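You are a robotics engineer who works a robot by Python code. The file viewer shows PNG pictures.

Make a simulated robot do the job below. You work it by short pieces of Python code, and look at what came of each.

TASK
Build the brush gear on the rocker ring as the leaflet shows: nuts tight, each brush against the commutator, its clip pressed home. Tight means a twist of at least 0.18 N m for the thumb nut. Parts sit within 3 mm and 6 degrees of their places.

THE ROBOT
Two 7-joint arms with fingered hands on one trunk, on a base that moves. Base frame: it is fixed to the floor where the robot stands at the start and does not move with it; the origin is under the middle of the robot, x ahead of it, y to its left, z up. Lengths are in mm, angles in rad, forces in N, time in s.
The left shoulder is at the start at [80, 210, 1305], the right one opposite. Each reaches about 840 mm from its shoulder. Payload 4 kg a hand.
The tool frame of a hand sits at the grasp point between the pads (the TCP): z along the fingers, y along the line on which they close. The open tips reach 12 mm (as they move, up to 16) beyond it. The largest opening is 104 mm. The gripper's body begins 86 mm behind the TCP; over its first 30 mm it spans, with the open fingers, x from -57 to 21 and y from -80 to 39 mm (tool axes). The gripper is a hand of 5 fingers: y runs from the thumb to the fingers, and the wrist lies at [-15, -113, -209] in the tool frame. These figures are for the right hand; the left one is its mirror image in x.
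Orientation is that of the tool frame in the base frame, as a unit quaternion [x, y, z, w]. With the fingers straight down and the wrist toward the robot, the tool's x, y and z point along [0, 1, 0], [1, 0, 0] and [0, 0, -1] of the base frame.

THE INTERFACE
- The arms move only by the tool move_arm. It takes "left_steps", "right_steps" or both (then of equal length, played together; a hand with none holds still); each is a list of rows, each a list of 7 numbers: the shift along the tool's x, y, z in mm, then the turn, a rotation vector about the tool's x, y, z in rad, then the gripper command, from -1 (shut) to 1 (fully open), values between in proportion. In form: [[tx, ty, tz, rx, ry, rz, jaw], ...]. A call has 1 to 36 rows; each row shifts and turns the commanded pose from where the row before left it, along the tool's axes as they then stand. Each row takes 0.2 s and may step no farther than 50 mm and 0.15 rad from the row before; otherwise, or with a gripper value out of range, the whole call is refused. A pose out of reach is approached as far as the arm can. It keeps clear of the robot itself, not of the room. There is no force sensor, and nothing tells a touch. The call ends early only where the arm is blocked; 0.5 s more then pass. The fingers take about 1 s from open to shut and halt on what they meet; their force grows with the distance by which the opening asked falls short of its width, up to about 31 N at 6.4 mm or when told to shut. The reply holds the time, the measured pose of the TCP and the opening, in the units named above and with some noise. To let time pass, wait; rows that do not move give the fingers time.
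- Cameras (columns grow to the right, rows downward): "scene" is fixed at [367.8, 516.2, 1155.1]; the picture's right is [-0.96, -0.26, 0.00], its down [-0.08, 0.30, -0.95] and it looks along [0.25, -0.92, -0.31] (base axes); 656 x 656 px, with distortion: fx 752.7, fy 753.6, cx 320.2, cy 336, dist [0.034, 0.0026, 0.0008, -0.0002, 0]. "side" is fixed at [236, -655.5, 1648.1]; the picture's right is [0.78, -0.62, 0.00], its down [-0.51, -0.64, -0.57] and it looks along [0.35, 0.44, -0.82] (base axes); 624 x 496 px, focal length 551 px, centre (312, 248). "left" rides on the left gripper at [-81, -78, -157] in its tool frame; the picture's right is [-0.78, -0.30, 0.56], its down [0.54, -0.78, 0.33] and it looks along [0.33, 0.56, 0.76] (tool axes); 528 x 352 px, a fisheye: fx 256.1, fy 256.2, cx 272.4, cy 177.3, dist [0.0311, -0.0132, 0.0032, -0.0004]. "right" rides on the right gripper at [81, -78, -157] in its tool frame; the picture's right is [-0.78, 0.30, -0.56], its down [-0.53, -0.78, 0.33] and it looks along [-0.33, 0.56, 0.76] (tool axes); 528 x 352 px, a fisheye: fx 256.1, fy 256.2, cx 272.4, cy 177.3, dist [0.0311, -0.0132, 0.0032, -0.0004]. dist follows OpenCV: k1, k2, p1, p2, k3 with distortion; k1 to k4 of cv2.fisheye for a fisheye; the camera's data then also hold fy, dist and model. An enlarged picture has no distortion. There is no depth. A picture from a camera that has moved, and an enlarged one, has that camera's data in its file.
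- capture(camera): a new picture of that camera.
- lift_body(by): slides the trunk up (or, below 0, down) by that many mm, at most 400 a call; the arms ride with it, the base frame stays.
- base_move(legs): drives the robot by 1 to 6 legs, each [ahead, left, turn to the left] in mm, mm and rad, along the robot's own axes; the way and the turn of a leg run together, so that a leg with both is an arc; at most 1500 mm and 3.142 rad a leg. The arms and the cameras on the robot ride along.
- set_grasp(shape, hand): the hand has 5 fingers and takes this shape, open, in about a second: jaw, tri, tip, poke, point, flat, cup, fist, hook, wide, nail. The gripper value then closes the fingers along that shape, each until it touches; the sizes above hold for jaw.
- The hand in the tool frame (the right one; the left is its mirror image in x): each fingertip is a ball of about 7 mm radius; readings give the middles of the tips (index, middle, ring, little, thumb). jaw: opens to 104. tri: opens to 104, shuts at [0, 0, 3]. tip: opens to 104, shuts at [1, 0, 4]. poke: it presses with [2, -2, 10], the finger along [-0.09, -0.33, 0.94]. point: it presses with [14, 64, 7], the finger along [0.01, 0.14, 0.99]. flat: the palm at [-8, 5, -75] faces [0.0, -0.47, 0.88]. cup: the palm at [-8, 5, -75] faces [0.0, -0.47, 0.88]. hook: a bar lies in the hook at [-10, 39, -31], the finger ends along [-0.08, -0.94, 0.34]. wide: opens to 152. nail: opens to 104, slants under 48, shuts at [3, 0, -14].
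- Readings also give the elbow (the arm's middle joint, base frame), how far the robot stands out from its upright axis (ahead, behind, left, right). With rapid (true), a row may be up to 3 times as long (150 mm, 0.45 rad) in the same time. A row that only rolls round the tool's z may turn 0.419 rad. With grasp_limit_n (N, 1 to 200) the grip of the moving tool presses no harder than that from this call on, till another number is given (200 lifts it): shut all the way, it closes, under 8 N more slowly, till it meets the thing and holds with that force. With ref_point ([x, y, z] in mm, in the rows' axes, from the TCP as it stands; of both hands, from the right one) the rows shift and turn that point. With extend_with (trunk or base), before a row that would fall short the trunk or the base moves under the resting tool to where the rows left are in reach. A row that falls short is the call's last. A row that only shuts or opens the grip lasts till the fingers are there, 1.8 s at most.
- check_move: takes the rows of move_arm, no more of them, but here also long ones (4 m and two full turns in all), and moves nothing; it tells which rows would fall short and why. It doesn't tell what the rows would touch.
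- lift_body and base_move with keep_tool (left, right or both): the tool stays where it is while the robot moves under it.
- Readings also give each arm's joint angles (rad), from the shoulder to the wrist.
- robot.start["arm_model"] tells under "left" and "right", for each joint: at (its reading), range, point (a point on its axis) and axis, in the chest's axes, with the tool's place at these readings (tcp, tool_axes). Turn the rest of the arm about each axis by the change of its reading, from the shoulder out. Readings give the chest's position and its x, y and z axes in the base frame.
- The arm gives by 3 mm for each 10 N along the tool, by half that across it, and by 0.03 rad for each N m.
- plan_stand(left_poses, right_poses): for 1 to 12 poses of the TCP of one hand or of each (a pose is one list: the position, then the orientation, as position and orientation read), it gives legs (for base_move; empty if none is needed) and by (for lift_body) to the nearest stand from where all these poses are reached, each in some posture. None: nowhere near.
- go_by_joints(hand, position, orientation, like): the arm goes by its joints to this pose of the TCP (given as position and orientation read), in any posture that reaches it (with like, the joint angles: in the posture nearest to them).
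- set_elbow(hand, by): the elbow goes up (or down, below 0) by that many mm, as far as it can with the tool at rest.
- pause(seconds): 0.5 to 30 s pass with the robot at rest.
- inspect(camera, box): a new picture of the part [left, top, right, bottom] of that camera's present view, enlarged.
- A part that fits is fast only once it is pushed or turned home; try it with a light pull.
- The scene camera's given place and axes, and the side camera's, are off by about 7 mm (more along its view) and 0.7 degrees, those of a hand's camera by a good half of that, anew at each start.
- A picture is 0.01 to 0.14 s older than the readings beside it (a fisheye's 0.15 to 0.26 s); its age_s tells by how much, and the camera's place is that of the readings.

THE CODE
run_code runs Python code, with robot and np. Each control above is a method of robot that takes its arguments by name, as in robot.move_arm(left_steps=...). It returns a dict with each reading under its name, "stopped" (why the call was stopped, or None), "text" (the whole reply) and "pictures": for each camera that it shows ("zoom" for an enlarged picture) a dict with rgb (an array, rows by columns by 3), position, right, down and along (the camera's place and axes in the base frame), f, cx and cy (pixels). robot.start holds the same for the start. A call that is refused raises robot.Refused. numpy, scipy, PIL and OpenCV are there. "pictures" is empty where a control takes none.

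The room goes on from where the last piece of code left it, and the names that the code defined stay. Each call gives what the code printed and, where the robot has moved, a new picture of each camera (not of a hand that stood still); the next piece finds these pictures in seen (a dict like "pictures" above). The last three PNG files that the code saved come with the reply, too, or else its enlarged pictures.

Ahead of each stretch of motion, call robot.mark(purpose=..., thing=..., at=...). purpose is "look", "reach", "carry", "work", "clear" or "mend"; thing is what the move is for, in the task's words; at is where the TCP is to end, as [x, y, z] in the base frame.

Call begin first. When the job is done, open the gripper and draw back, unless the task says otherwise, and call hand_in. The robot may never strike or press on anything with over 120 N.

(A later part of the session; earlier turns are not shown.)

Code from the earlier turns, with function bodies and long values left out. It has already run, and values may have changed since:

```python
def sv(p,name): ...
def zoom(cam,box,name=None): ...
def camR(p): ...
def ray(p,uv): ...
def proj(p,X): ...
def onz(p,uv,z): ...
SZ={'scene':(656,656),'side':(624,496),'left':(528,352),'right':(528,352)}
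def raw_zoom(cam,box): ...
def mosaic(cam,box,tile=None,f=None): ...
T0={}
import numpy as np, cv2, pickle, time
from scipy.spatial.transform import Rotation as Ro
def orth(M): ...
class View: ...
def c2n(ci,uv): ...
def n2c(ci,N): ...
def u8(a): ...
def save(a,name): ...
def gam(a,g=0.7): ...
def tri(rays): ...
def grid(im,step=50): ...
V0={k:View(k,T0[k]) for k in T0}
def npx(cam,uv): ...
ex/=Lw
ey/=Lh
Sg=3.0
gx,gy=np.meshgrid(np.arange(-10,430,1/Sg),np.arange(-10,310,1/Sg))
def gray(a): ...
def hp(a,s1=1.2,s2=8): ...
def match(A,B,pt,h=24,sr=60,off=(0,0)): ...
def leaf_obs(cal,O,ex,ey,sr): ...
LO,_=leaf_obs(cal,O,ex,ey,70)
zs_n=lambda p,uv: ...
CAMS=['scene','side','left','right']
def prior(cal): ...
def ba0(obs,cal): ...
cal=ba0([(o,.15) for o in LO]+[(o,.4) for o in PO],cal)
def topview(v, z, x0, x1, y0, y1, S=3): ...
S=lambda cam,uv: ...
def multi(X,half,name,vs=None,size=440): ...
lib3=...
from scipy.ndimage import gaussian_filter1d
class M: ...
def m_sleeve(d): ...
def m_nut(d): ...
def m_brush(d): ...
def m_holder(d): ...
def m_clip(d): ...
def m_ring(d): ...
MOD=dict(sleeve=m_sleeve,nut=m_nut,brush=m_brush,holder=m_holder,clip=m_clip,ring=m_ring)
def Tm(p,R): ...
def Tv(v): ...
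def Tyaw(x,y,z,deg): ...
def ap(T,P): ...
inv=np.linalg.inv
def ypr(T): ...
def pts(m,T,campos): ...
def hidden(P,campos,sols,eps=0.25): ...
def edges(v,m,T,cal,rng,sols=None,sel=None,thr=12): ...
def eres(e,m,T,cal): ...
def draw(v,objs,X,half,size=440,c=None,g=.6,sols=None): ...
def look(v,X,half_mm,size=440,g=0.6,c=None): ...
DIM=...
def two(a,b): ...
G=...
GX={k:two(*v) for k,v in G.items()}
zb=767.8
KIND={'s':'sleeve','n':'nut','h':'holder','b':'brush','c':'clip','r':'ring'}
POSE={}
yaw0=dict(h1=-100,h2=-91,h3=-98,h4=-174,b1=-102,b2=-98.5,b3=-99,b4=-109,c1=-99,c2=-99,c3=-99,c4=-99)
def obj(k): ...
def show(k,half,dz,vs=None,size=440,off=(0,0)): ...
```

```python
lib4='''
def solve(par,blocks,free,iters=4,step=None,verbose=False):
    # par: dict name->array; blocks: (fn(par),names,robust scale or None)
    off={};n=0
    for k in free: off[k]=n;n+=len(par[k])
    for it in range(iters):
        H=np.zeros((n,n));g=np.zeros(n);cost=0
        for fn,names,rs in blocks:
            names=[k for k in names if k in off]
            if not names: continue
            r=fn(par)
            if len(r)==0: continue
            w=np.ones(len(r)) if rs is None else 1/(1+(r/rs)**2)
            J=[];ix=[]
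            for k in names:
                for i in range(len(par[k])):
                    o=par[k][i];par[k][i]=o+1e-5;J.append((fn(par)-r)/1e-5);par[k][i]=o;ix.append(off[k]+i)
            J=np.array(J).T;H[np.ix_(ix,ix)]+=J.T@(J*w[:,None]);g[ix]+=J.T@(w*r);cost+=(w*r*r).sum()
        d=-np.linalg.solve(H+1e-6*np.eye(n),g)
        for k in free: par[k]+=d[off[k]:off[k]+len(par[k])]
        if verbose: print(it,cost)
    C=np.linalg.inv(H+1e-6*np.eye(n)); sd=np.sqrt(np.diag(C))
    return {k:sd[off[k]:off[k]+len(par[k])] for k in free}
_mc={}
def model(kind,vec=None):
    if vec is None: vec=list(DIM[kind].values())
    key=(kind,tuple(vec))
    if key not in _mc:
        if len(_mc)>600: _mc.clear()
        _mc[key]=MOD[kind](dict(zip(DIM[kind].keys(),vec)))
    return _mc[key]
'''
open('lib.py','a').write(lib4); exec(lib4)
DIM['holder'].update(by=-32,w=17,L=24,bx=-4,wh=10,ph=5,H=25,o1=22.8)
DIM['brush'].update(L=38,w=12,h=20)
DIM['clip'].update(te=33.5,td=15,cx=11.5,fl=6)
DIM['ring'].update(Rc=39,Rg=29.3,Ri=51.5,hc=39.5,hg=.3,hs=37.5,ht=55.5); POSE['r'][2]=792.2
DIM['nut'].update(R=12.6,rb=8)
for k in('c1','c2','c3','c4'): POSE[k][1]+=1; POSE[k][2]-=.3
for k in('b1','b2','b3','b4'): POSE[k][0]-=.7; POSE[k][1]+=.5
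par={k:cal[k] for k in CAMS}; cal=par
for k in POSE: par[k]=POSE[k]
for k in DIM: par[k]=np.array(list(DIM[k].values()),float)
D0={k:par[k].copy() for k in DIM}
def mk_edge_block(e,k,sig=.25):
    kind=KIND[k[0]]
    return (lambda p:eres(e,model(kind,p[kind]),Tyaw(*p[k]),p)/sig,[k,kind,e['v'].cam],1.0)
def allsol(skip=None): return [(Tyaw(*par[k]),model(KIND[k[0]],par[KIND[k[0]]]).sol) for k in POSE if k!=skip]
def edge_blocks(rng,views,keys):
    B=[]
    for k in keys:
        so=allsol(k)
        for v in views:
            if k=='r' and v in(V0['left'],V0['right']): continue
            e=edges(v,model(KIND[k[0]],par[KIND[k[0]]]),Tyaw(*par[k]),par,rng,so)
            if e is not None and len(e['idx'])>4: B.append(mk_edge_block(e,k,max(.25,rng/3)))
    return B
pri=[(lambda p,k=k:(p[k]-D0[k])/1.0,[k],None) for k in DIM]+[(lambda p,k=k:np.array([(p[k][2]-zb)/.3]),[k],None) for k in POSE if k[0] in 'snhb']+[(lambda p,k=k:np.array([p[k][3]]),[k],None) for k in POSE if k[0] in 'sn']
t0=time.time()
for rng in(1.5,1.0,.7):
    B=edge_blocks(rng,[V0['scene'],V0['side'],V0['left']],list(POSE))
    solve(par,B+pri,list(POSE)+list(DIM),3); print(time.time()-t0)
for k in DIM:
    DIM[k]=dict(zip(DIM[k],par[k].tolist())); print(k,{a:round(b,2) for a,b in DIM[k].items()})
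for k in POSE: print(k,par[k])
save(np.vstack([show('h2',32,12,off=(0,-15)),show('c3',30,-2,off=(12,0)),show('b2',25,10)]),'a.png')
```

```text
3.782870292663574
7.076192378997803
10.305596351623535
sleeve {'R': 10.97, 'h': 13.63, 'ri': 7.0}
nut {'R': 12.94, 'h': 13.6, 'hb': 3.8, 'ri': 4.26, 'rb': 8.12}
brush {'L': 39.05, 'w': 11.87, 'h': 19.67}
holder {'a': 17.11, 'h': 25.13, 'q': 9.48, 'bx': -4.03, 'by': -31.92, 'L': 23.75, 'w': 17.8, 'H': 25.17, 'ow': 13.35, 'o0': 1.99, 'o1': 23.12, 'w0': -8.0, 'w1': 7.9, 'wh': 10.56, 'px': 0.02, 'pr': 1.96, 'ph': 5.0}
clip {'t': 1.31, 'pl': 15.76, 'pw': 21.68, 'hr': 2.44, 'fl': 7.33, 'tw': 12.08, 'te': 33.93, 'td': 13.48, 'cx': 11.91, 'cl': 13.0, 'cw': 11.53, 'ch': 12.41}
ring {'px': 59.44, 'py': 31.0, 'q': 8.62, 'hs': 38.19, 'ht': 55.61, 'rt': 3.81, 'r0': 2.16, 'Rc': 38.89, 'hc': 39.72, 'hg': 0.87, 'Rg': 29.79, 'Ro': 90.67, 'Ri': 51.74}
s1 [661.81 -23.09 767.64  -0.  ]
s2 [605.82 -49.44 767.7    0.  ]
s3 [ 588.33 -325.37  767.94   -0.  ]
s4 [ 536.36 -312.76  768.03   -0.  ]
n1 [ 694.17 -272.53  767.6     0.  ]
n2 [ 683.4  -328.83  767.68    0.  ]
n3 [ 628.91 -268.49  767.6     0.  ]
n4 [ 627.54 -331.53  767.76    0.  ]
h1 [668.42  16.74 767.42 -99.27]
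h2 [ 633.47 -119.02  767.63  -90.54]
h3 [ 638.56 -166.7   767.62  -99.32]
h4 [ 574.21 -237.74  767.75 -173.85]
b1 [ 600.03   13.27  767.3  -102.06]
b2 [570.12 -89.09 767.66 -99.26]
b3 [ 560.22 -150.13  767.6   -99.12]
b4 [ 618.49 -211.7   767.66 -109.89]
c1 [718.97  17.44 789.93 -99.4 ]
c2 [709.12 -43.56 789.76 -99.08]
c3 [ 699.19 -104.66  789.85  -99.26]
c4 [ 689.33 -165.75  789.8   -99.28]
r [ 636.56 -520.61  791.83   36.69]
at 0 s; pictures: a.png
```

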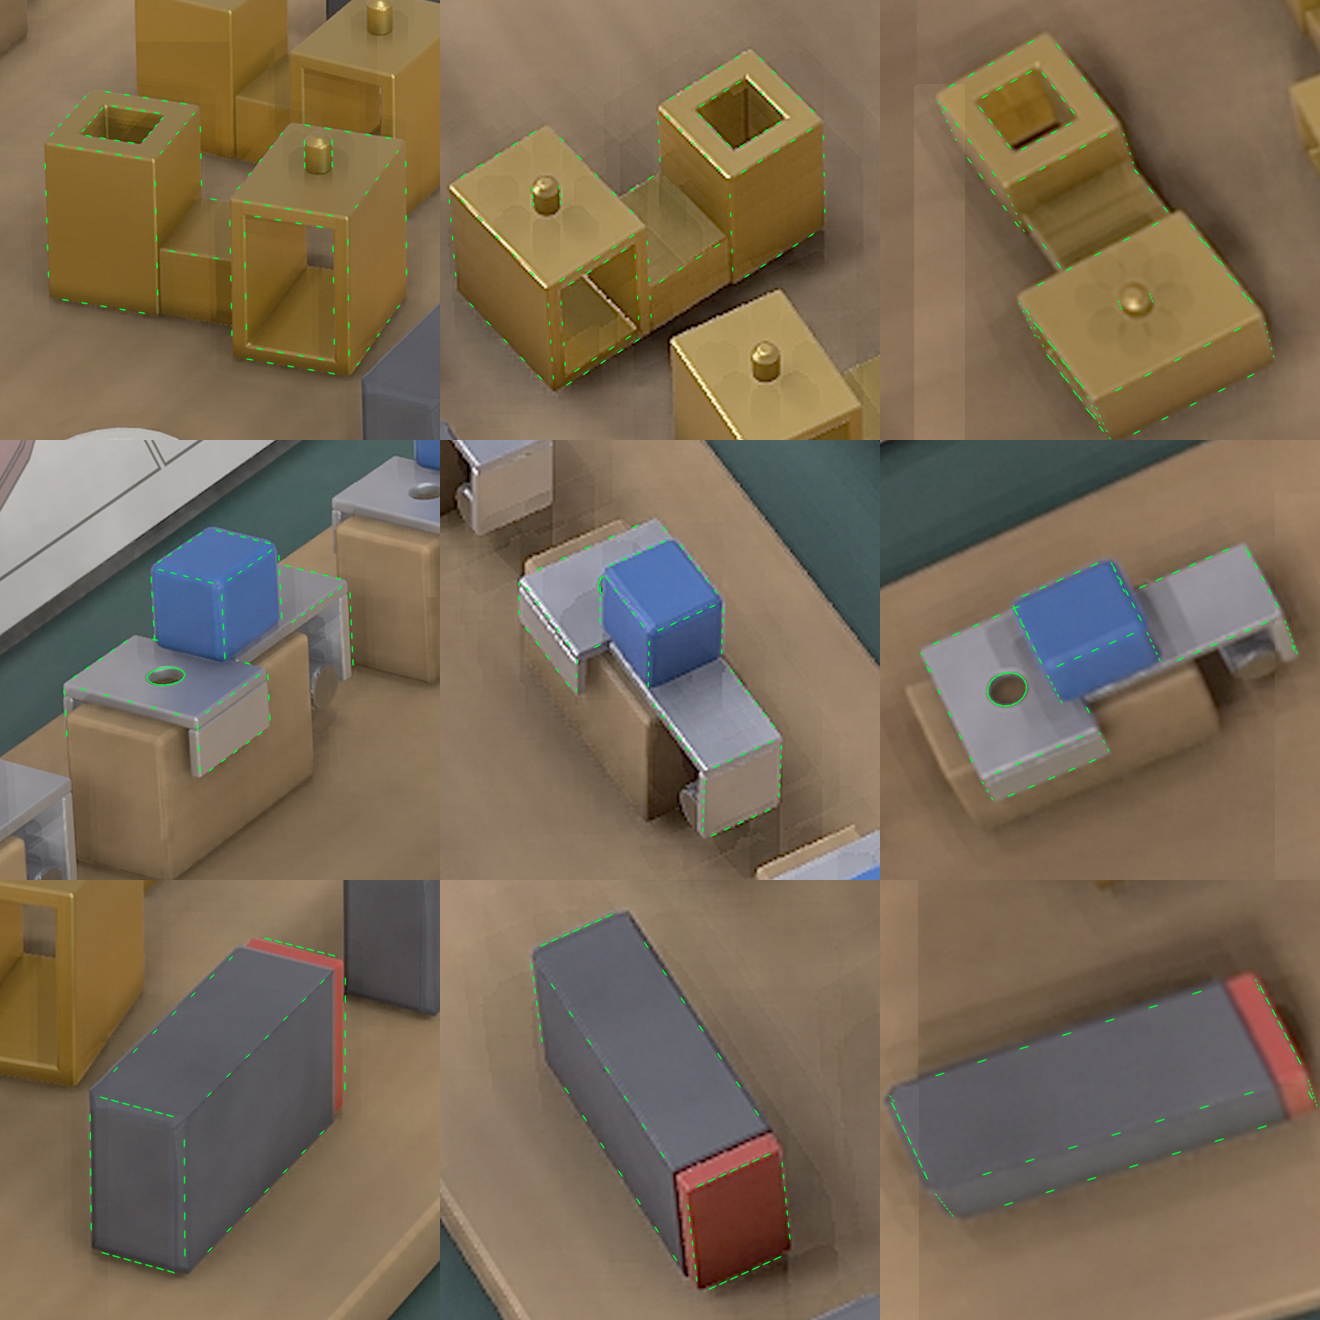

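```python
AM=robot.start['arm_model']
def rot(a,t):
    K=np.array([[0,-a[2],a[1]],[a[2],0,-a[0]],[-a[1],a[0],0]]); return np.eye(3)+np.sin(t)*K+(1-np.cos(t))*K@K
AX={h:np.array(AM[h]['axis'])/np.linalg.norm(AM[h]['axis'],axis=1)[:,None] for h in AM}; PT={h:np.array(AM[h]['point']) for h in AM}
RG=np.array(AM['right']['range'])
def fk(q,h='right'):
    R=np.eye(3);p=np.zeros(3);ax=[];pp=[]
    for i in range(7):
        ax.append(R@AX[h][i]);pp.append(R@PT[h][i]+p)
        Ri=rot(AX[h][i],q[i]-AM[h]['at'][i]); p=p+R@(PT[h][i]-Ri@PT[h][i]); R=R@Ri
    return Tm(R@AM[h]['tcp']+p,R@orth(np.array(AM[h]['tool_axes']).T)),np.array(ax),np.array(pp)
def Rdown(psi):
    a=np.radians(psi); y=np.array([np.cos(a),np.sin(a),0]); z=np.array([0,0,-1.]); return np.stack([np.cross(y,z),y,z],1)
def ik(T,q,h='right',n=40,mg=.04):
    q=np.array(q,float); mid=RG.mean(1); hw=(RG[:,1]-RG[:,0])/2
    for it in range(n):
        F,ax,pp=fk(q,h); e=np.r_[(T[:3,3]-F[:3,3])/300,Ro.from_matrix(T[:3,:3]@F[:3,:3].T).as_rotvec()]
        if np.linalg.norm(e)<2e-3 and it>3: return q,True
        J=np.vstack([np.cross(ax,F[:3,3]-pp).T/300,ax.T]); u=(q-mid)/hw; W=np.diag(1/(1+8*u**8))
        Ji=W@J.T@inv(J@W@J.T+1e-3*np.eye(6)); dq=Ji@e+(np.eye(7)-Ji@J)@(-.15*u**5)*(it<n-8)
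        q=np.clip(q+dq*min(1,.4/np.abs(dq).max()),RG[:,0]+mg,RG[:,1]-mg)
    return q,np.linalg.norm(e)<4e-3
def post(k): 
    return ap(Tyaw(*par['r']),Ro.from_rotvec([0,0,k*np.pi/2]).apply([DIM['ring']['px'],DIM['ring']['py'],0]))
def yawrange(X,chest):
    Ci=inv(chest); q0,ok=ik(Ci@Tm(X,Rdown(20)),[.3,.5,0,1.6,0,-1.5,0],n=80)
    if not ok: return None
    out=[]
    for s in(-1,1):
        q=q0;psi=20
        while abs(psi)<400:
            q2,ok=ik(Ci@Tm(X,Rdown(psi+10*s)),q)
            if not ok: break
            q=q2;psi+=10*s
        out.append(psi)
    return out
tp={'p%d'%k:post(k)+[0,0,45] for k in range(4)}; tp.update({k:np.r_[par[k][:2],790] for k in('c1','c4','b1','h2','s4','n2')})
print(list(tp))
for bx,by,hd,z in[(200,-150,-9.3,1305),(200,-150,-9.3,1200),(190,-230,-9.3,1305),(190,-230,-9.3,1220),(190,-230,-9.3,1140),(180,-300,-9.3,1240),(190,-230,15,1240)]:
    print((bx,by,hd,z),[yawrange(X,Tyaw(bx,by,z,hd)) for X in tp.values()])
```

```text
['p0', 'p1', 'p2', 'p3', 'c1', 'c4', 'b1', 'h2', 's4', 'n2']
(200, -150, -9.3, 1305) [[-170, 130], [-210, 180], [-200, 140], [-130, 80], [10, 50], [-70, 110], [-30, 110], [-80, 130], [-120, 230], [-120, 120]]
(200, -150, -9.3, 1200) [[-190, 170], [-220, 190], [-210, 160], [-160, 100], [-20, 90], [-100, 140], [-60, 140], [-120, 170], [-210, 240], [-160, 180]]
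(190, -230, -9.3, 1305) [[-160, 140], [-200, 200], [-200, 160], [-130, 90], None, [-40, 90], [10, 80], [-40, 110], [-170, 220], [-100, 110]]
(190, -230, -9.3, 1220) [[-180, 180], [-210, 210], [-210, 180], [-160, 120], None, [-60, 110], [-20, 110], [-70, 130], [-180, 240], [-130, 140]]
(190, -230, -9.3, 1140) [[-190, 190], [-210, 210], [-210, 180], [-170, 140], [10, 60], [-80, 130], [-30, 120], [-80, 140], [-190, 240], [-150, 180]]
(180, -300, -9.3, 1240) [[-160, 180], [-200, 210], [-200, 190], [-140, 120], None, [-30, 90], None, [-30, 100], [-160, 230], [-90, 120]]
(190, -230, 15, 1240) [[-210, 200], [-90, 220], [-240, 190], [-210, 170], [-20, 100], [-120, 170], [-50, 150], [-120, 210], [-120, 110], [-180, 210]]
at 0 s; pictures: none, as the robot has not moved
```

```python
lib5='''
from scipy.spatial.transform import Slerp
ST={}
LOG=[]
def upd(r):
    for k,v in r.items():
        if k not in('pictures','text'): ST[k]=v
    LOG.append({k:v for k,v in r.items() if k not in('pictures','text')})
    if r.get('stopped'): print('STOPPED:',r['stopped'])
    return r
def Tread(h='right',st=None):
    st=st or ST; return Tm(st[h+'_position'],Ro.from_quat(st[h+'_orientation']).as_matrix())
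def psi_of(T): return np.degrees(np.arctan2(T[1,1],T[0,1]))
def Tpsi(X,psi): return Tm(X,Rdown(psi))
def rows_of(Ts,jaws):
    rows=[]
    for A,B,j in zip(Ts[:-1],Ts[1:],jaws):
        D=inv(A)@B; rows.append([*D[:3,3].tolist(),*Ro.from_matrix(D[:3,:3]).as_rotvec().tolist(),float(j)])
    return rows
def path(Ts,vmax=42,wmax=.135,blend=25,v_end=None,v_start=None,acc=14):
    # Ts: list of poses; corners are rounded; returns poses, one per row
    P=[];Rs=[]
    for A,B in zip(Ts[:-1],Ts[1:]):
        rv=Ro.from_matrix(B[:3,:3]@A[:3,:3].T).as_rotvec()
        n=max(2,int(max(np.linalg.norm(B[:3,3]-A[:3,3]),np.linalg.norm(rv)*vmax/wmax)/.5))
        for t in np.arange(n)/n: P.append(A[:3,3]+(B[:3,3]-A[:3,3])*t); Rs.append(rot(rv/(np.linalg.norm(rv)+1e-12),np.linalg.norm(rv)*t)@A[:3,:3])
    P.append(Ts[-1][:3,3]);Rs.append(Ts[-1][:3,:3]); Z=np.hstack([np.array(P),np.array(Rs).reshape(-1,9)])
    w=int(blend/.5)
    if w>0 and len(Ts)>2:
        Zp=np.vstack([np.repeat(Z[:1],w,0),Z,np.repeat(Z[-1:],w,0)]); Z=np.stack([np.convolve(Zp[:,i],np.ones(w)/w,'valid') for i in range(12)],1)
    ds=np.maximum(np.linalg.norm(np.diff(Z[:,:3],axis=0),axis=1),np.linalg.norm(np.diff(Z[:,3:],axis=0),axis=1)/2**.5*vmax/wmax)+1e-9
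    s=np.r_[0,np.cumsum(ds)]; sm=(s[1:]+s[:-1])/2
    v=np.minimum(vmax,np.minimum(np.sqrt((v_start or 3)**2+2*acc*sm),np.sqrt((v_end or 3)**2+2*acc*(s[-1]-sm))))
    t=np.r_[0,np.cumsum(ds/v)]; n=max(1,int(np.ceil(t[-1]-.05))); out=[]
    for tt in np.linspace(0,t[-1],n+1):
        z=np.array([np.interp(tt,t,Z[:,i]) for i in range(12)]); out.append(Tm(z[:3],orth(z[3:].reshape(3,3))))
    return out
def status(h='right'):
    T=Tread(h); z=T[:3,2]
    print('t',ST['t'],'pos',T[:3,3],'psi %.2f'%psi_of(T),'lean',np.degrees(z[:2]),'w',ST[h+'_width'],'q',np.array(ST[h+'_joint angles']),'elb',ST[h+'_elbow'])
'''
open('lib.py','a').write(lib5); exec(lib5)
upd(robot.start)
print(list(tp))
for bx,by,hd,z in[(190,-170,0,1200),(190,-170,0,1240),(195,-140,0,1200),(195,-140,0,1170)]:
    print((bx,by,hd,z),[yawrange(X,Tyaw(bx,by,z,hd)) for X in tp.values()])
    print('   high',[yawrange(np.r_[X[:2],890],Tyaw(bx,by,z,hd)) for X in tp.values()])
Ts=path([Tread('left'),Tpsi([330,270,960],0),Tpsi([200,330,730],0)],blend=120)
Lrows=rows_of(Ts,[1]*len(Ts)); print(len(Lrows)); print(robot.check_move(left_steps=Lrows)['text'])
print([t['position'].tolist() for t in T0['right'][:3]])
```

```text
['p0', 'p1', 'p2', 'p3', 'c1', 'c4', 'b1', 'h2', 's4', 'n2']
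(190, -170, 0, 1200) [[-200, 180], [-230, 200], [-220, 170], [-190, 150], [-30, 90], [-110, 150], [-60, 150], [-130, 200], [-130, 250], [-170, 190]]
   high [[-200, 190], [-230, 200], [-220, 170], [-190, 150], [-40, 110], [-130, 180], [-80, 160], [-140, 220], [-210, 250], [-180, 200]]
(190, -170, 0, 1240) [[-200, 180], [-230, 200], [-220, 160], [-180, 120], [-20, 90], [-100, 140], [-50, 140], [-110, 170], [-120, 250], [-170, 180]]
   high [[-200, 180], [-230, 200], [-220, 170], [-190, 150], [-40, 100], [-140, 170], [-70, 160], [-140, 210], [-50, 250], [-180, 200]]
(195, -140, 0, 1200) [[-200, 180], [-230, 190], [-220, 160], [-190, 120], [-40, 100], [-140, 170], [-80, 160], [-140, 210], [-120, 250], [-180, 190]]
   high [[-210, 180], [-230, 190], [-230, 160], [-190, 130], [-50, 120], [-150, 200], [-100, 180], [-150, 220], [-40, 250], [-190, 200]]
(195, -140, 0, 1170) [[-210, 180], [-230, 190], [-220, 160], [-190, 140], [-50, 110], [-140, 190], [-90, 170], [-150, 220], [-120, 250], [-180, 190]]
   high [[-210, 180], [-230, 190], [-230, 160], [-180, 130], [-60, 120], [-140, 190], [-100, 190], [-150, 220], [-30, 250], [-190, 200]]
18
every row is in reach
left fingertips at the last pose, as now bent (base frame): [[258.0, 327.0, 727.0], [259.0, 344.0, 726.0], [260.0, 361.0, 730.0], [257.0, 376.0, 749.0], [141.0, 333.0, 728.0]]
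[[240.7, -205.8, 1215.8], [240.7, -205.8, 1215.8], [240.7, -205.8, 1215.8]]
at 0 s; pictures: scene, side
```

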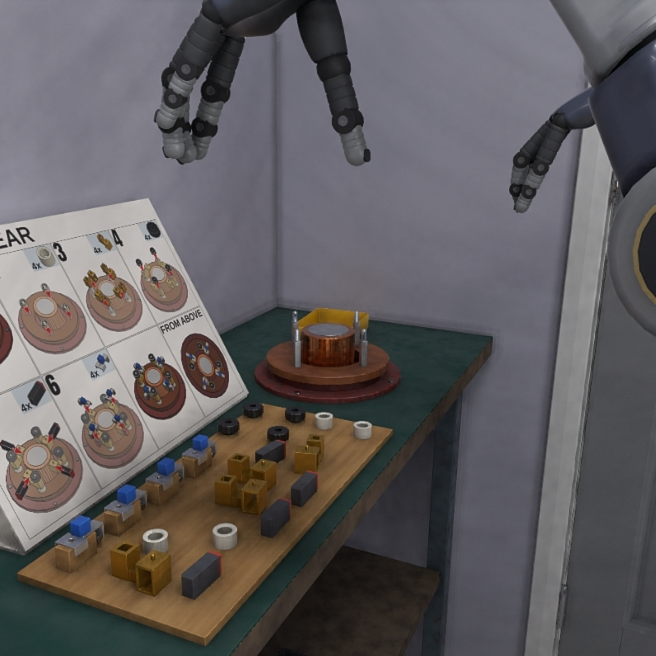

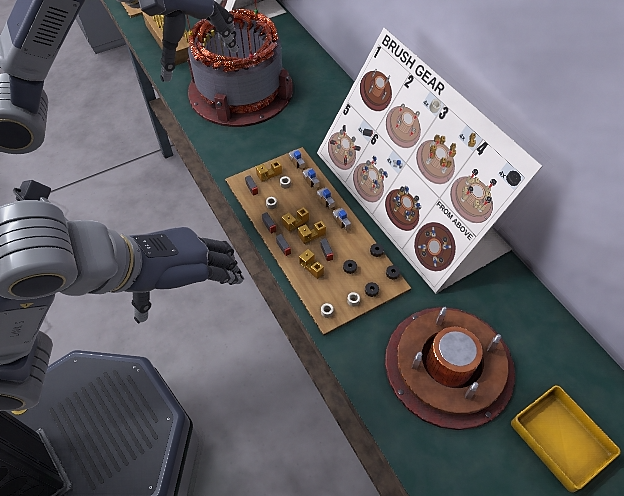

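```python
st0=dict(ST)
def tipsW(h,st=None): st=st or ST; return ap(Tread(h,st),np.array(st[h+'_fingertips']))
def px_of(cam,n):
    p=robot.start['pictures'][cam]; K=np.array([[p['f'],0,p['cx']],[0,p.get('fy',p['f']),p['cy']],[0,0,1]]); n=np.atleast_2d(n)
    if cam=='side': return n*p['f']+[p['cx'],p['cy']]
    if cam=='scene': return cv2.projectPoints(np.c_[n,np.ones(len(n))],np.zeros(3),np.zeros(3),K,np.array(p['dist']))[0][:,0]
    return cv2.fisheye.distortPoints(n[:,None].astype(float),K,np.array(p['dist']))[:,0]
def nowview(cam):
    if cam in('scene','side'): return V0[cam]
    return View(cam,[raw_zoom(cam,[200,100,328,228])])
def shot(cam,Xs,tile=None,ref=None):
    v=ref or nowview(cam); tile=tile or {'scene':(109,109),'side':(104,82),'left':(88,88),'right':(88,88)}[cam]; W,H=SZ[cam]; ts=[]
    for X in np.atleast_2d(Xs):
        u=px_of(cam,v.proj(X,cal))[0]; x0=int(np.clip(u[0]-tile[0]/2,0,W-tile[0]));y0=int(np.clip(u[1]-tile[1]/2,0,H-tile[1]))
        ts.append(raw_zoom(cam,[x0,y0,x0+tile[0],y0+tile[1]]))
    return View(cam,ts,dict(ST))
def drawtips(v,tips,X,half,size=330,r=7):
    im,ci=look(v,X,half,size); im=u8(im).copy(); cp=v.pose(cal)[0]
    for t in tips:
        d=(t-cp)/np.linalg.norm(t-cp); a=np.cross(d,[.1,.2,1]);a/=np.linalg.norm(a);b=np.cross(d,a); an=np.linspace(0,2*np.pi,24,endpoint=False)[:,None]
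        for q in n2c(ci,v.proj(t+r*(np.cos(an)*a+np.sin(an)*b),cal)):
            if np.abs(q).max()<3000: cv2.circle(im,(int(round(q[0])),int(round(q[1]))),1,(0,255,60),-1)
    return im
L=tipsW('left');Rr=tipsW('right')
TV0=[(shot('scene',L[4]),L,4),(shot('scene',L[1]),L,1),(shot('scene',Rr[1]),Rr,1),(shot('side',L[4]),L,4),(shot('side',Rr[4]),Rr,4),(shot('side',Rr[1]),Rr,1),(shot('right',Rr[4]),Rr,4),(shot('right',Rr[0]),Rr,0)]
ims=[drawtips(v,t,t[i],25) for v,t,i in TV0]
save(np.vstack([np.hstack(ims[:4]),np.hstack(ims[4:])]),'a.png')
print('shelf corner',tri([S('scene',(440,572)),S('right',(262,277))]),tri([S('side',(150,101)),S('right',(15,44))]))
```

```text
shelf corner (array([ 459.69, -695.9 ,  335.52]), [3.78, 3.78]) (array([597.99, 521.33, 599.3 ]), [49.16, 49.16])
at 0 s; pictures: a.png
```

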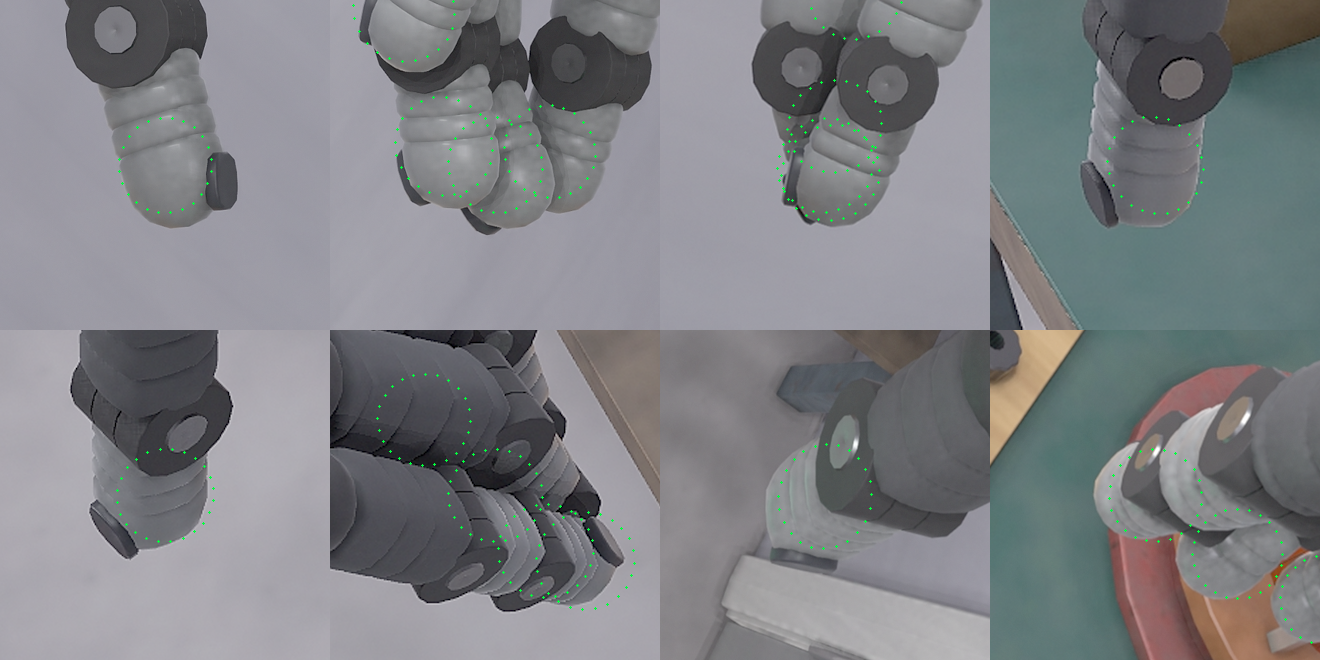

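```python
robot.mark(purpose='clear',thing='left hand, out of the way of the brush gear',at=[200,330,730])
upd(robot.move_arm(left_steps=Lrows)); status('left')
robot.mark(purpose='reach',thing='rocker ring and the board of parts',at=[510,-438,960])
r=upd(robot.base_move(legs=[[192,-150,0]])); print(r['text'])
r=upd(robot.lift_body(by=-100)); 
r=upd(robot.set_grasp(shape='tri',hand='right')); print(r['text'])
```

```text
t 4.2 pos [200.2 330.  729.7] psi 0.00 lean [-0.08  0.08] w 104.0 q [-0.11 -0.76  0.5   1.6   1.13 -0.48 -1.09] elb [-135.6, 223.8, 1099.9]
t: 6.5
left_position: [397.9, 184.0, 729.5]
left_orientation: [0.707, 0.707, 0.0, -0.001]
left_width: 104.0
left_shape: jaw
left_fingertips: [[-5.5, 58.0, 2.6], [10.4, 59.7, 3.8], [27.9, 59.4, 0.1], [42.9, 57.2, -19.4], [0.1, -59.2, 2.3]]
left_joint angles: [-0.11, -0.756, 0.504, 1.597, 1.131, -0.478, -1.087]
left_elbow: [56.7, 75.0, 1097.6]
right_position: [514.9, -432.9, 1059.5]
right_orientation: [0.707, 0.707, -0.001, 0.0]
right_width: 103.5
right_shape: jaw
right_fingertips: [[5.5, 57.8, 2.7], [-12.0, 58.9, 3.8], [-27.3, 58.3, -0.3], [-43.1, 57.2, -19.1], [0.5, -59.2, 2.7]]
right_joint angles: [0.442, 0.105, 0.199, 2.478, 0.387, -2.011, -0.375]
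right_elbow: [289.5, -358.2, 1005.1]
trunk travel left (down, up): [-680.0, 160.0]
robot x, y, heading: [194.8, -146.6, -0.001]
stands out: [394.0, 270.0, 397.0, 349.0]
chest position: [197.5, -147.9, 1305.3]
chest axes: [[1.0, 0.0, -0.0013], [0.0, 1.0, 0.0005], [0.0013, -0.0005, 1.0]]
t: 9.2
left_position: [396.8, 183.3, 630.4]
left_orientation: [0.707, 0.707, -0.001, 0.0]
left_width: 104.0
left_shape: jaw
left_fingertips: [[-5.5, 58.0, 2.6], [10.4, 59.7, 3.8], [27.9, 59.4, 0.1], [42.9, 57.2, -19.4], [0.1, -59.2, 2.3]]
left_joint angles: [-0.11, -0.756, 0.503, 1.595, 1.133, -0.476, -1.089]
left_elbow: [60.3, 76.4, 1000.5]
right_position: [514.3, -434.6, 960.1]
right_orientation: [0.707, 0.707, -0.001, 0.0]
right_width: 102.1
right_shape: tri
right_fingertips: [[8.5, 58.0, 3.0], [-8.7, 58.6, 3.7], [-25.4, -6.0, -49.2], [-37.8, -9.4, -56.0], [0.5, -59.2, 2.7]]
right_joint angles: [0.459, 0.106, 0.182, 2.477, 0.389, -2.012, -0.374]
right_elbow: [289.2, -361.3, 907.3]
trunk travel left (down, up): [-580.0, 260.0]
robot x, y, heading: [194.8, -146.5, -0.001]
stands out: [394.0, 270.0, 398.0, 349.0]
chest position: [197.1, -146.7, 1205.8]
chest axes: [[1.0, 0.0001, -0.0005], [-0.0001, 1.0, -0.0001], [0.0005, 0.0001, 1.0]]
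at 9 s; pictures: scene, right, left, side
```

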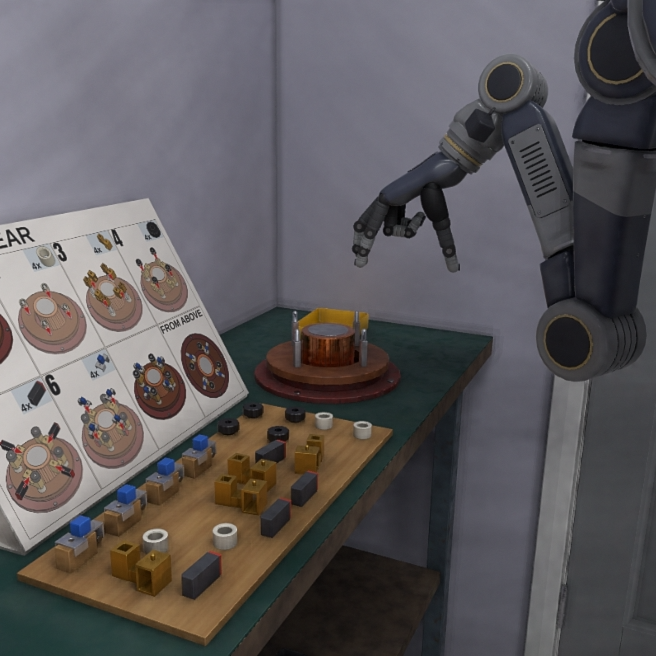

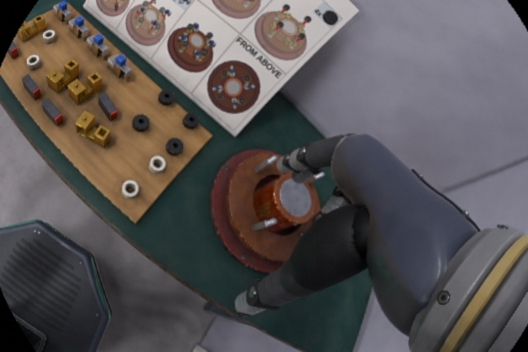

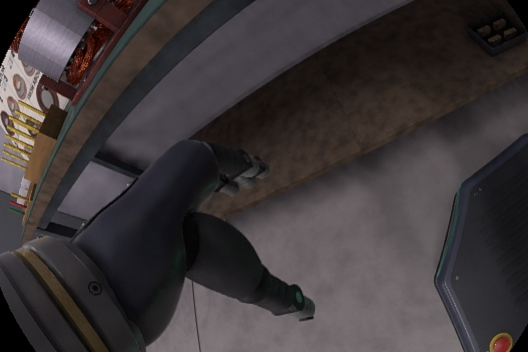

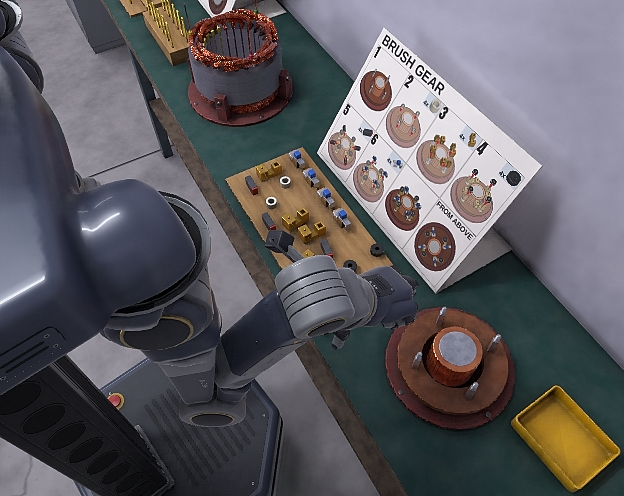

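```python
def Tcam(p): return Tm(p['position'],orth(np.array([p['right'],p['down'],p['along']])).T)
A=inv(Tread('right',st0))@Tcam(robot.start['pictures']['right']); B=inv(Tread('right'))@Tcam(seen['right'])
np.set_printoptions(precision=4); print(A);print(B); np.set_printoptions(precision=2)
V1=View('right',mosaic('right',[20,0,345,320]),dict(ST))
Rr=tipsW('right')
TV1=[(shot('scene',Rr[4]),Rr,4),(shot('scene',Rr[0]),Rr,0),(shot('side',Rr[4]),Rr,4),(V1,Rr,4),(V1,Rr,0)]
ims=[drawtips(v,t,t[i],25) for v,t,i in TV1]
ims.append(draw(V1,[obj('s4')],par['s4'][:3],25,330));ims.append(draw(V1,[obj('h4')],par['h4'][:3],45,330));ims.append(draw(V1,[obj('r')],par['r'][:3],90,330))
save(np.vstack([np.hstack(ims[:4]),np.hstack(ims[4:])]),'a.png')
zoom('scene',[335,120,505,290],'b.png')
```

```text
[[  -0.7779   -0.5321   -0.3342   82.1   ]
 [   0.2945   -0.7786    0.5541  -77.1   ]
 [  -0.5551    0.3326    0.7624 -156.    ]
 [   0.        0.        0.        1.    ]]
[[  -0.7774   -0.533    -0.3341   82.9761]
 [   0.2947   -0.7777    0.5552  -78.7239]
 [  -0.5558    0.3331    0.7617 -158.3063]
 [   0.        0.        0.        1.    ]]
at 9 s; pictures: a.png, b.png
```

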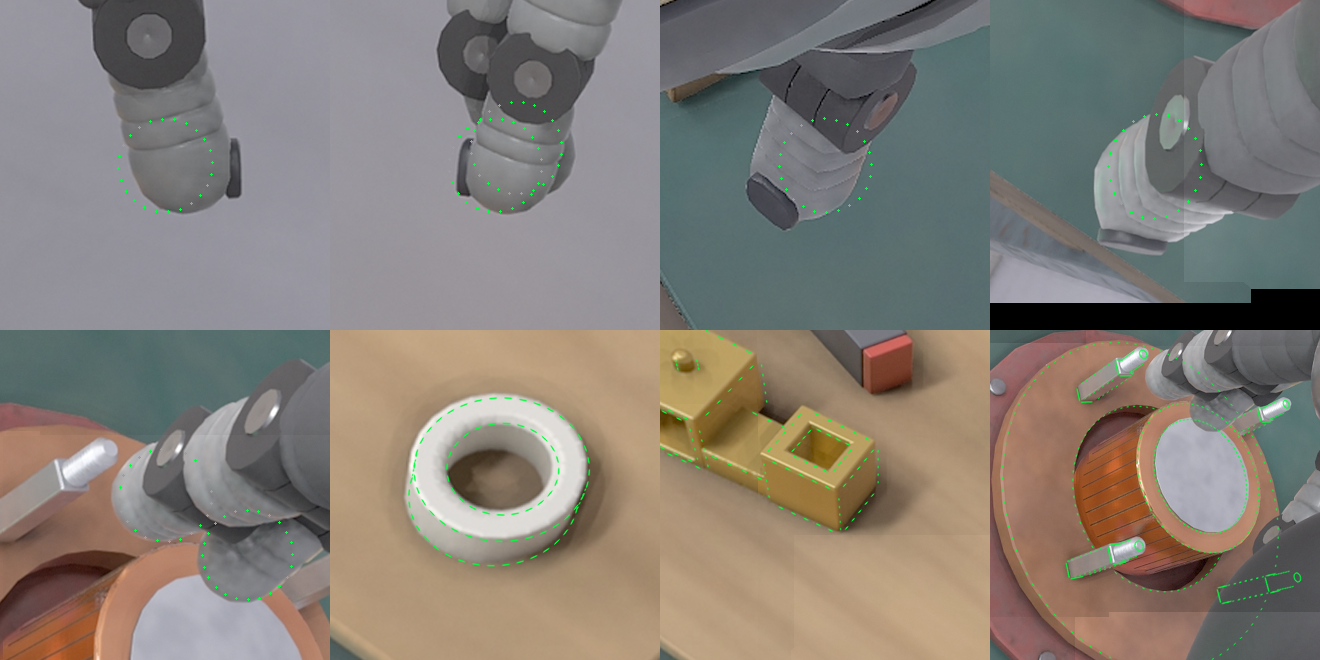

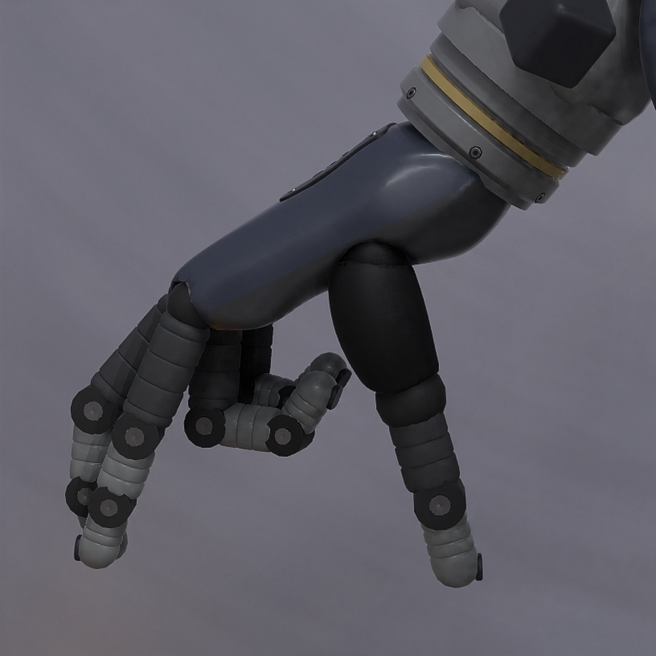

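```python
lib6='''
MS=[]
def note_mount(p,st=None): MS.append(inv(Tread('right',st))@Tcam(p))
def mount():
    A=np.mean(MS,0); return Tm(A[:3,3],orth(A[:3,:3]))
def Tcam(p): return Tm(p['position'],orth(np.array([p['right'],p['down'],p['along']])).T)
def Ttool(v): return Tm(v.p0,v.R0.T)@inv(mount())
'''
open('lib.py','a').write(lib6); exec(lib6)
note_mount(robot.start['pictures']['right'],st0); note_mount(seen['right'])
MS.append(Tm([81,-78,-157],MS[0][:3,:3])); MS.append(MS[-1]); MS.append(MS[-1])
# leaflet plane and points
XL=np.array([tri([V0[k].ray(n,cal) for k,n in o.items()])[0] for o in LO]); c0=XL.mean(0); nL=np.linalg.svd(XL-c0)[2][2]
print('leaflet normal',nL,'flatness',np.std((XL-c0)@nL))
ex2=np.cross([0,0,1],nL); ex2/=np.linalg.norm(ex2); ex2*=np.sign(ex2@ex); ey2=np.cross(nL,ex2); ey2*=np.sign(ey2@ey)
o_,d_=V0['side'].ray(npx('side',(385,28)),cal); O2=o_+d_*((c0-o_)@nL)/(d_@nL); print(O2,ex2,ey2)
PL=O2+gx[...,None]*ex2+gy[...,None]*ey2
HS=hp(V0['side'].sample(V0['side'].proj(PL,cal)))
LP=cv2.goodFeaturesToTrack(HS,70,0.05,70,mask=((gx>12)&(gx<405)&(gy>12)&(gy<285)).astype(np.uint8),blockSize=15)[:,0]
XLf=lambda q:O2+(q[0]/Sg-10)*ex2+(q[1]/Sg-10)*ey2
LOBS=[(V0['side'],i,V0['side'].proj(XLf(q),cal)) for i,q in enumerate(LP)]
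for i,q in enumerate(LP): par['L%d'%i]=XLf(q)
def leaf_add(v):
    H=hp(v.sample(v.proj(PL,cal))); val=cv2.erode(v.valid.astype(np.uint8),np.ones((61,61))); n=0
    for i,pt in enumerate(LP):
        q,sc=match(HS,H,pt,24,14)
        if q is not None and sc>.8 and val[int(q[1]),int(q[0])]: LOBS.append((v,i,v.proj(XLf(q),cal))); n+=1
    return n
print([leaf_add(v) for v in(V0['scene'],V0['left'],V0['right'],V1)])
def hand_sols(v):
    # rough hand volume for hiding edges
    if v.st is None or v.cam!='right': return []
    t=np.array(v.st['right_fingertips']); s=[]
    for tip,base in((t[0],[8,35,-85]),(t[1],[-10,35,-85]),(t[4],[5,-25,-95])):
        for a in np.linspace(0,1,9): s.append(('s',tip+(np.array(base)-tip)*a+[0,np.sign(base[1])*14*np.sin(np.pi*a),0],11+10*a))
    for c in([-10,0,-85],[-25,0,-60],[-10,-30,-110],[-10,20,-90]): s.append(('s',np.array(c,float),32))
    return [(Ttool(v),s)]
V0['right'].st=st0
HV=[(V0['right'],[k for k in POSE if k!='r']),(V1,list(POSE))]
def ba(rng=.7,dims=True,it=3):
    B=[]
    for v,keys in [(V0['scene'],list(POSE)),(V0['side'],list(POSE)),(V0['left'],[k for k in POSE if k!='r'])]+HV:
        hs=hand_sols(v)
        for k in keys:
            if v.cam=='right' and (v.pose(par)[1]@(par[k][:3]-v.p0))[2]<40: continue
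            e=edges(v,model(KIND[k[0]],par[KIND[k[0]]]),Tyaw(*par[k]),par,rng,allsol(k)+hs)
            if e is not None and len(e['idx'])>8: B.append(mk_edge_block(e,k,.35)+(v,k))
    EB=B; B=[b[:3] for b in B]
    for v,i,n in LOBS: B.append((lambda p,v=v,i=i,n=n:(v.proj(p['L%d'%i],p)-n)*np.linalg.norm(p['L%d'%i]-v.p0)/.12,['L%d'%i,v.cam],2.0))
    for i,q in enumerate(LP): B.append((lambda p,i=i,q=q:(p['L%d'%i]-XLf(q))/20,['L%d'%i],None))
    B.append((prior,CAMS,None))
    B+=[(lambda p,k=k:(p[k]-D0[k])/1.0,[k],None) for k in DIM]+[(lambda p,k=k:np.array([(p[k][2]-p['zb'][0])/.05]),[k,'zb'],None) for k in POSE if k[0] in 'snhb']+[(lambda p,k=k:np.array([p[k][3]]),[k],None) for k in POSE if k[0] in 'sn']
    B.append((lambda p:np.array([(p['ring'][1]+p['holder'][4])/.05]),['ring','holder'],None))
    sd=solve(par,B+EXTRA,CAMS+list(POSE)+(list(DIM) if dims else [])+['zb']+['L%d'%i for i in range(len(LP))],it)
    for k in DIM: DIM[k]=dict(zip(DIM[k],par[k].tolist()))
    for k in CAMS: print(k,par[k][:3],np.degrees(par[k][3:]),'+-',sd[k][:3])
    print('ring',par['r'],sd['r'],'zb',par['zb'])
    vs=[]
    for b in EB:
        if b[3] not in vs: vs.append(b[3])
    print('edge med',[round(float(np.median(np.abs(np.concatenate([b[0](par) for b in EB if b[3] is v]))))*.35,3) for v in vs])
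    print('leaf med',[round(float(np.median([np.linalg.norm(v.proj(par['L%d'%i],par)-n)*np.linalg.norm(par['L%d'%i]-v.p0) for w,i,n in LOBS if w is v] or [0])),3) for v in vs])
EXTRA=[]
par['zb']=np.array([767.7])
par['r'][3]=35.7; par['ring'][:2]=[58.9,32]; D0['ring'][:2]=[58.9,32]
t0=time.time(); ba(.9); ba(.6); print(time.time()-t0)
for k in DIM: print(k,{a:round(b,2) for a,b in DIM[k].items()})
```

```text
leaflet normal [-0.86  0.11  0.5 ] flatness 0.048699032705754736
[ 922.32  -13.82 1024.34] [-0.13 -0.99  0.  ] [-0.5   0.07 -0.87]
[54, 70, 53, 50]
scene [ 5.43 -3.23  7.33] [ 0.71 -0.2  -0.71] +- [1.52 1.58 1.53]
side [ -4.35   0.95 -13.62] [-0.26 -0.09  0.29] +- [1.54 1.5  1.62]
left [ 1.5  -1.2   1.48] [ 0.46 -0.21  0.09] +- [1.5  1.48 1.63]
right [-3.93 -1.26 -1.03] [0.31 0.04 0.02] +- [1.51 1.47 1.63]
ring [ 636.88 -519.69  793.45   35.78] [1.52 1.51 1.59 0.06] zb [769.32]
edge med [0.132, 0.106, 0.103, 0.131, 0.175]
leaf med [0.055, 0.068, 0.054, 0.077, 1.162]
scene [ 5.36 -2.84  8.2 ] [ 0.75 -0.24 -0.67] +- [1.52 1.58 1.53]
side [ -4.41   0.71 -12.48] [-0.25 -0.06  0.24] +- [1.53 1.5  1.62]
left [ 1.63 -1.02  1.99] [ 0.52 -0.23  0.03] +- [1.5  1.48 1.63]
right [-4.27 -1.55 -0.31] [0.37 0.08 0.03] +- [1.51 1.47 1.63]
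ring [ 637.54 -519.28  793.96   35.78] [1.51 1.51 1.59 0.06] zb [769.63]
edge med [0.123, 0.098, 0.1, 0.131, 0.119]
leaf med [0.059, 0.076, 0.064, 0.098, 0.493]
11.311789989471436
sleeve {'R': 10.93, 'h': 13.58, 'ri': 6.67}
nut {'R': 12.99, 'h': 13.54, 'hb': 4.12, 'ri': 4.2, 'rb': 7.74}
brush {'L': 39.12, 'w': 11.81, 'h': 19.35}
holder {'a': 17.04, 'h': 25.08, 'q': 9.38, 'bx': -4.02, 'by': -31.79, 'L': 23.68, 'w': 17.75, 'H': 24.99, 'ow': 13.29, 'o0': 1.84, 'o1': 22.98, 'w0': -7.99, 'w1': 7.84, 'wh': 10.48, 'px': 0.03, 'pr': 1.9, 'ph': 5.0}
clip {'t': 1.27, 'pl': 15.77, 'pw': 21.66, 'hr': 2.35, 'fl': 7.26, 'tw': 12.02, 'te': 33.75, 'td': 13.51, 'cx': 11.94, 'cl': 13.06, 'cw': 11.37, 'ch': 12.43}
ring {'px': 58.76, 'py': 31.79, 'q': 8.67, 'hs': 38.05, 'ht': 55.3, 'rt': 3.83, 'r0': 2.13, 'Rc': 38.79, 'hc': 39.45, 'hg': 0.89, 'Rg': 29.71, 'Ro': 90.4, 'Ri': 51.52}
at 9 s; pictures: none, as the robot has not moved
```

```python
lib7='''
def _pose(s,cal):
    p0,R0=s.p0,s.R0
    k=getattr(s,'key',None)
    if k is not None and k in cal:
        e=cal[k]; Re=Ro.from_rotvec(e[3:]*1e-3).as_matrix(); p0=s.piv+Re@(p0-s.piv)+e[:3]; R0=R0@Re.T
    d=cal[s.cam]; return p0+R0.T@d[:3], Ro.from_rotvec(d[3:]).as_matrix().T@R0
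View.pose=_pose
NV=[0]
def keyview(v):
    NV[0]+=1; v.key='v%d'%NV[0]; v.piv=Tread(v.cam,v.st)[:3,3]; par[v.key]=np.zeros(6); return v
def Ttool(v):
    T=Tm(v.p0,v.R0.T)@inv(mount()); k=getattr(v,'key',None)
    if k is not None and k in par:
        e=par[k]; Re=Ro.from_rotvec(e[3:]*1e-3).as_matrix(); T=Tm(v.piv+Re@(T[:3,3]-v.piv)+e[:3],Re@T[:3,:3])
    return T
def vnames(v): return [v.cam]+([v.key] if hasattr(v,'key') else [])
def mk_edge_block(e,k,sig=.25):
    kind=KIND[k[0]]
    return (lambda p:eres(e,model(kind,p[kind]),Tyaw(*p[k]),p)/sig,[k,kind]+vnames(e['v']),1.0)
VS=np.array([.5,.5,.5,1.5,1.5,1.5])
def ba(rng=.7,dims=True,it=3):
    B=[]
    VV=[(V0['scene'],list(POSE)),(V0['side'],list(POSE)),(V0['left'],[k for k in POSE if k!='r'])]+HV
    for v,keys in VV:
        hs=hand_sols(v)
        for k in keys:
            if v.cam=='right' and (v.pose(par)[1]@(par[k][:3]-v.p0))[2]<40: continue
            e=edges(v,model(KIND[k[0]],par[KIND[k[0]]]),Tyaw(*par[k]),par,rng,allsol(k)+hs)
            if e is not None and len(e['idx'])>8: B.append(mk_edge_block(e,k,.35)+(v,k))
    EB=B; B=[b[:3] for b in B]
    for v,i,n in LOBS: B.append((lambda p,v=v,i=i,n=n:(v.proj(p['L%d'%i],p)-n)*np.linalg.norm(p['L%d'%i]-v.p0)/.12,['L%d'%i]+vnames(v),3.0))
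    for i,q in enumerate(LP): B.append((lambda p,i=i,q=q:(p['L%d'%i]-XLf(q))/200,['L%d'%i],None))
    B.append((prior,CAMS,None))
    vk=[v.key for v,_ in VV if hasattr(v,'key')]
    B+=[(lambda p,k=k:p[k]/VS,[k],None) for k in vk]
    B+=[(lambda p,k=k:(p[k]-D0[k])/1.0,[k],None) for k in DIM]+[(lambda p,k=k:np.array([(p[k][2]-p['zb'][0])/.05]),[k,'zb'],None) for k in POSE if k[0] in 'snhb']+[(lambda p,k=k:np.array([p[k][3]]),[k],None) for k in POSE if k[0] in 'sn']
    B.append((lambda p:np.array([(p['ring'][1]+p['holder'][4])/.05]),['ring','holder'],None))
    sd=solve(par,B+EXTRA,CAMS+vk+list(POSE)+(list(DIM) if dims else [])+['zb']+['L%d'%i for i in range(len(LP))]+XFREE,it)
    for k in DIM: DIM[k]=dict(zip(DIM[k],par[k].tolist()))
    for k in CAMS: print(k,par[k][:3],np.degrees(par[k][3:]),'+-',sd[k][:3])
    print('ring',par['r'],sd['r'],'zb',par['zb'])
    for v,_ in VV:
        r=[b[0](par) for b in EB if b[3] is v]
        print(v.cam,getattr(v,'key',''),par.get(getattr(v,'key',''),''),'edge %.3f'%(np.median(np.abs(np.concatenate(r)))*.35 if r else 0),'leaf %.3f'%np.median([np.linalg.norm(v.proj(par['L%d'%i],par)-n)*np.linalg.norm(par['L%d'%i]-v.p0) for w,i,n in LOBS if w is v] or [0]))
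XFREE=[]
'''
open('lib.py','a').write(lib7); exec(lib7)
V0['left'].st=st0
for v in(V0['left'],V0['right'],V1): keyview(v)
ba(.8,it=4); ba(.5,it=4)
for k in DIM: print(k,{a:round(b,2) for a,b in DIM[k].items()})
ims=[drawtips(v,t,t[i],20,300) for v,t,i in TV0[:5]+TV1]
save(np.vstack([np.hstack(ims[:5]),np.hstack(ims[5:])]),'a.png')
```

```text
scene [ 5.   -4.63  8.01] [ 0.64 -0.16 -0.81] +- [2.34 2.19 2.47]
side [ -3.81  -0.23 -12.11] [-0.3  -0.16  0.36] +- [2.24 1.96 2.66]
left [ 1.09 -2.26  1.66] [ 0.3  -0.16  0.15] +- [1.98 1.92 2.26]
right [-3.49 -1.43 -0.31] [ 0.28 -0.12  0.04] +- [1.97 1.91 2.26]
ring [ 636.23 -518.57  793.85   35.76] [2.18 2.17 2.36 0.13] zb [770.08]
scene   edge 0.128 leaf 0.052
side   edge 0.098 leaf 0.058
left v1 [ 0.05 -0.05 -0.02  0.31 -0.45 -0.37] edge 0.100 leaf 0.059
right v2 [ 0.22 -0.16  0.58 -0.84 -0.5   0.78] edge 0.105 leaf 0.063
right v3 [-0.22  0.26 -0.61  1.05  0.13 -0.53] edge 0.109 leaf 0.056
scene [ 4.95 -4.65  7.84] [ 0.62 -0.15 -0.83] +- [2.34 2.19 2.47]
side [ -3.6   -0.31 -12.15] [-0.31 -0.18  0.38] +- [2.24 1.96 2.66]
left [ 1.06 -2.26  1.69] [ 0.28 -0.15  0.17] +- [1.98 1.92 2.26]
right [-3.53 -1.34 -0.31] [ 0.27 -0.14  0.04] +- [1.97 1.91 2.26]
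ring [ 636.03 -518.54  793.59   35.75] [2.18 2.17 2.36 0.13] zb [769.9]
scene   edge 0.102 leaf 0.051
side   edge 0.092 leaf 0.059
left v1 [ 0.05 -0.05 -0.02  0.33 -0.39 -0.38] edge 0.095 leaf 0.057
right v2 [ 0.24 -0.18  0.64 -0.84 -0.48  0.84] edge 0.093 leaf 0.063
right v3 [-0.25  0.28 -0.68  1.07  0.15 -0.58] edge 0.098 leaf 0.055
sleeve {'R': 10.92, 'h': 13.55, 'ri': 6.6}
nut {'R': 13.0, 'h': 13.07, 'hb': 3.81, 'ri': 4.22, 'rb': 8.21}
brush {'L': 39.1, 'w': 11.75, 'h': 19.37}
holder {'a': 17.03, 'h': 25.03, 'q': 9.38, 'bx': -4.01, 'by': -31.76, 'L': 23.64, 'w': 17.75, 'H': 25.05, 'ow': 13.28, 'o0': 1.95, 'o1': 22.98, 'w0': -8.01, 'w1': 7.81, 'wh': 10.48, 'px': 0.03, 'pr': 1.92, 'ph': 4.99}
clip {'t': 1.26, 'pl': 15.75, 'pw': 21.64, 'hr': 2.36, 'fl': 7.28, 'tw': 11.98, 'te': 33.75, 'td': 13.48, 'cx': 11.97, 'cl': 13.02, 'cw': 11.23, 'ch': 12.6}
ring {'px': 58.69, 'py': 31.77, 'q': 8.69, 'hs': 38.07, 'ht': 55.39, 'rt': 3.81, 'r0': 2.14, 'Rc': 38.65, 'hc': 39.53, 'hg': 0.86, 'Rg': 29.68, 'Ro': 90.27, 'Ri': 51.49}
at 9 s; pictures: a.png
```

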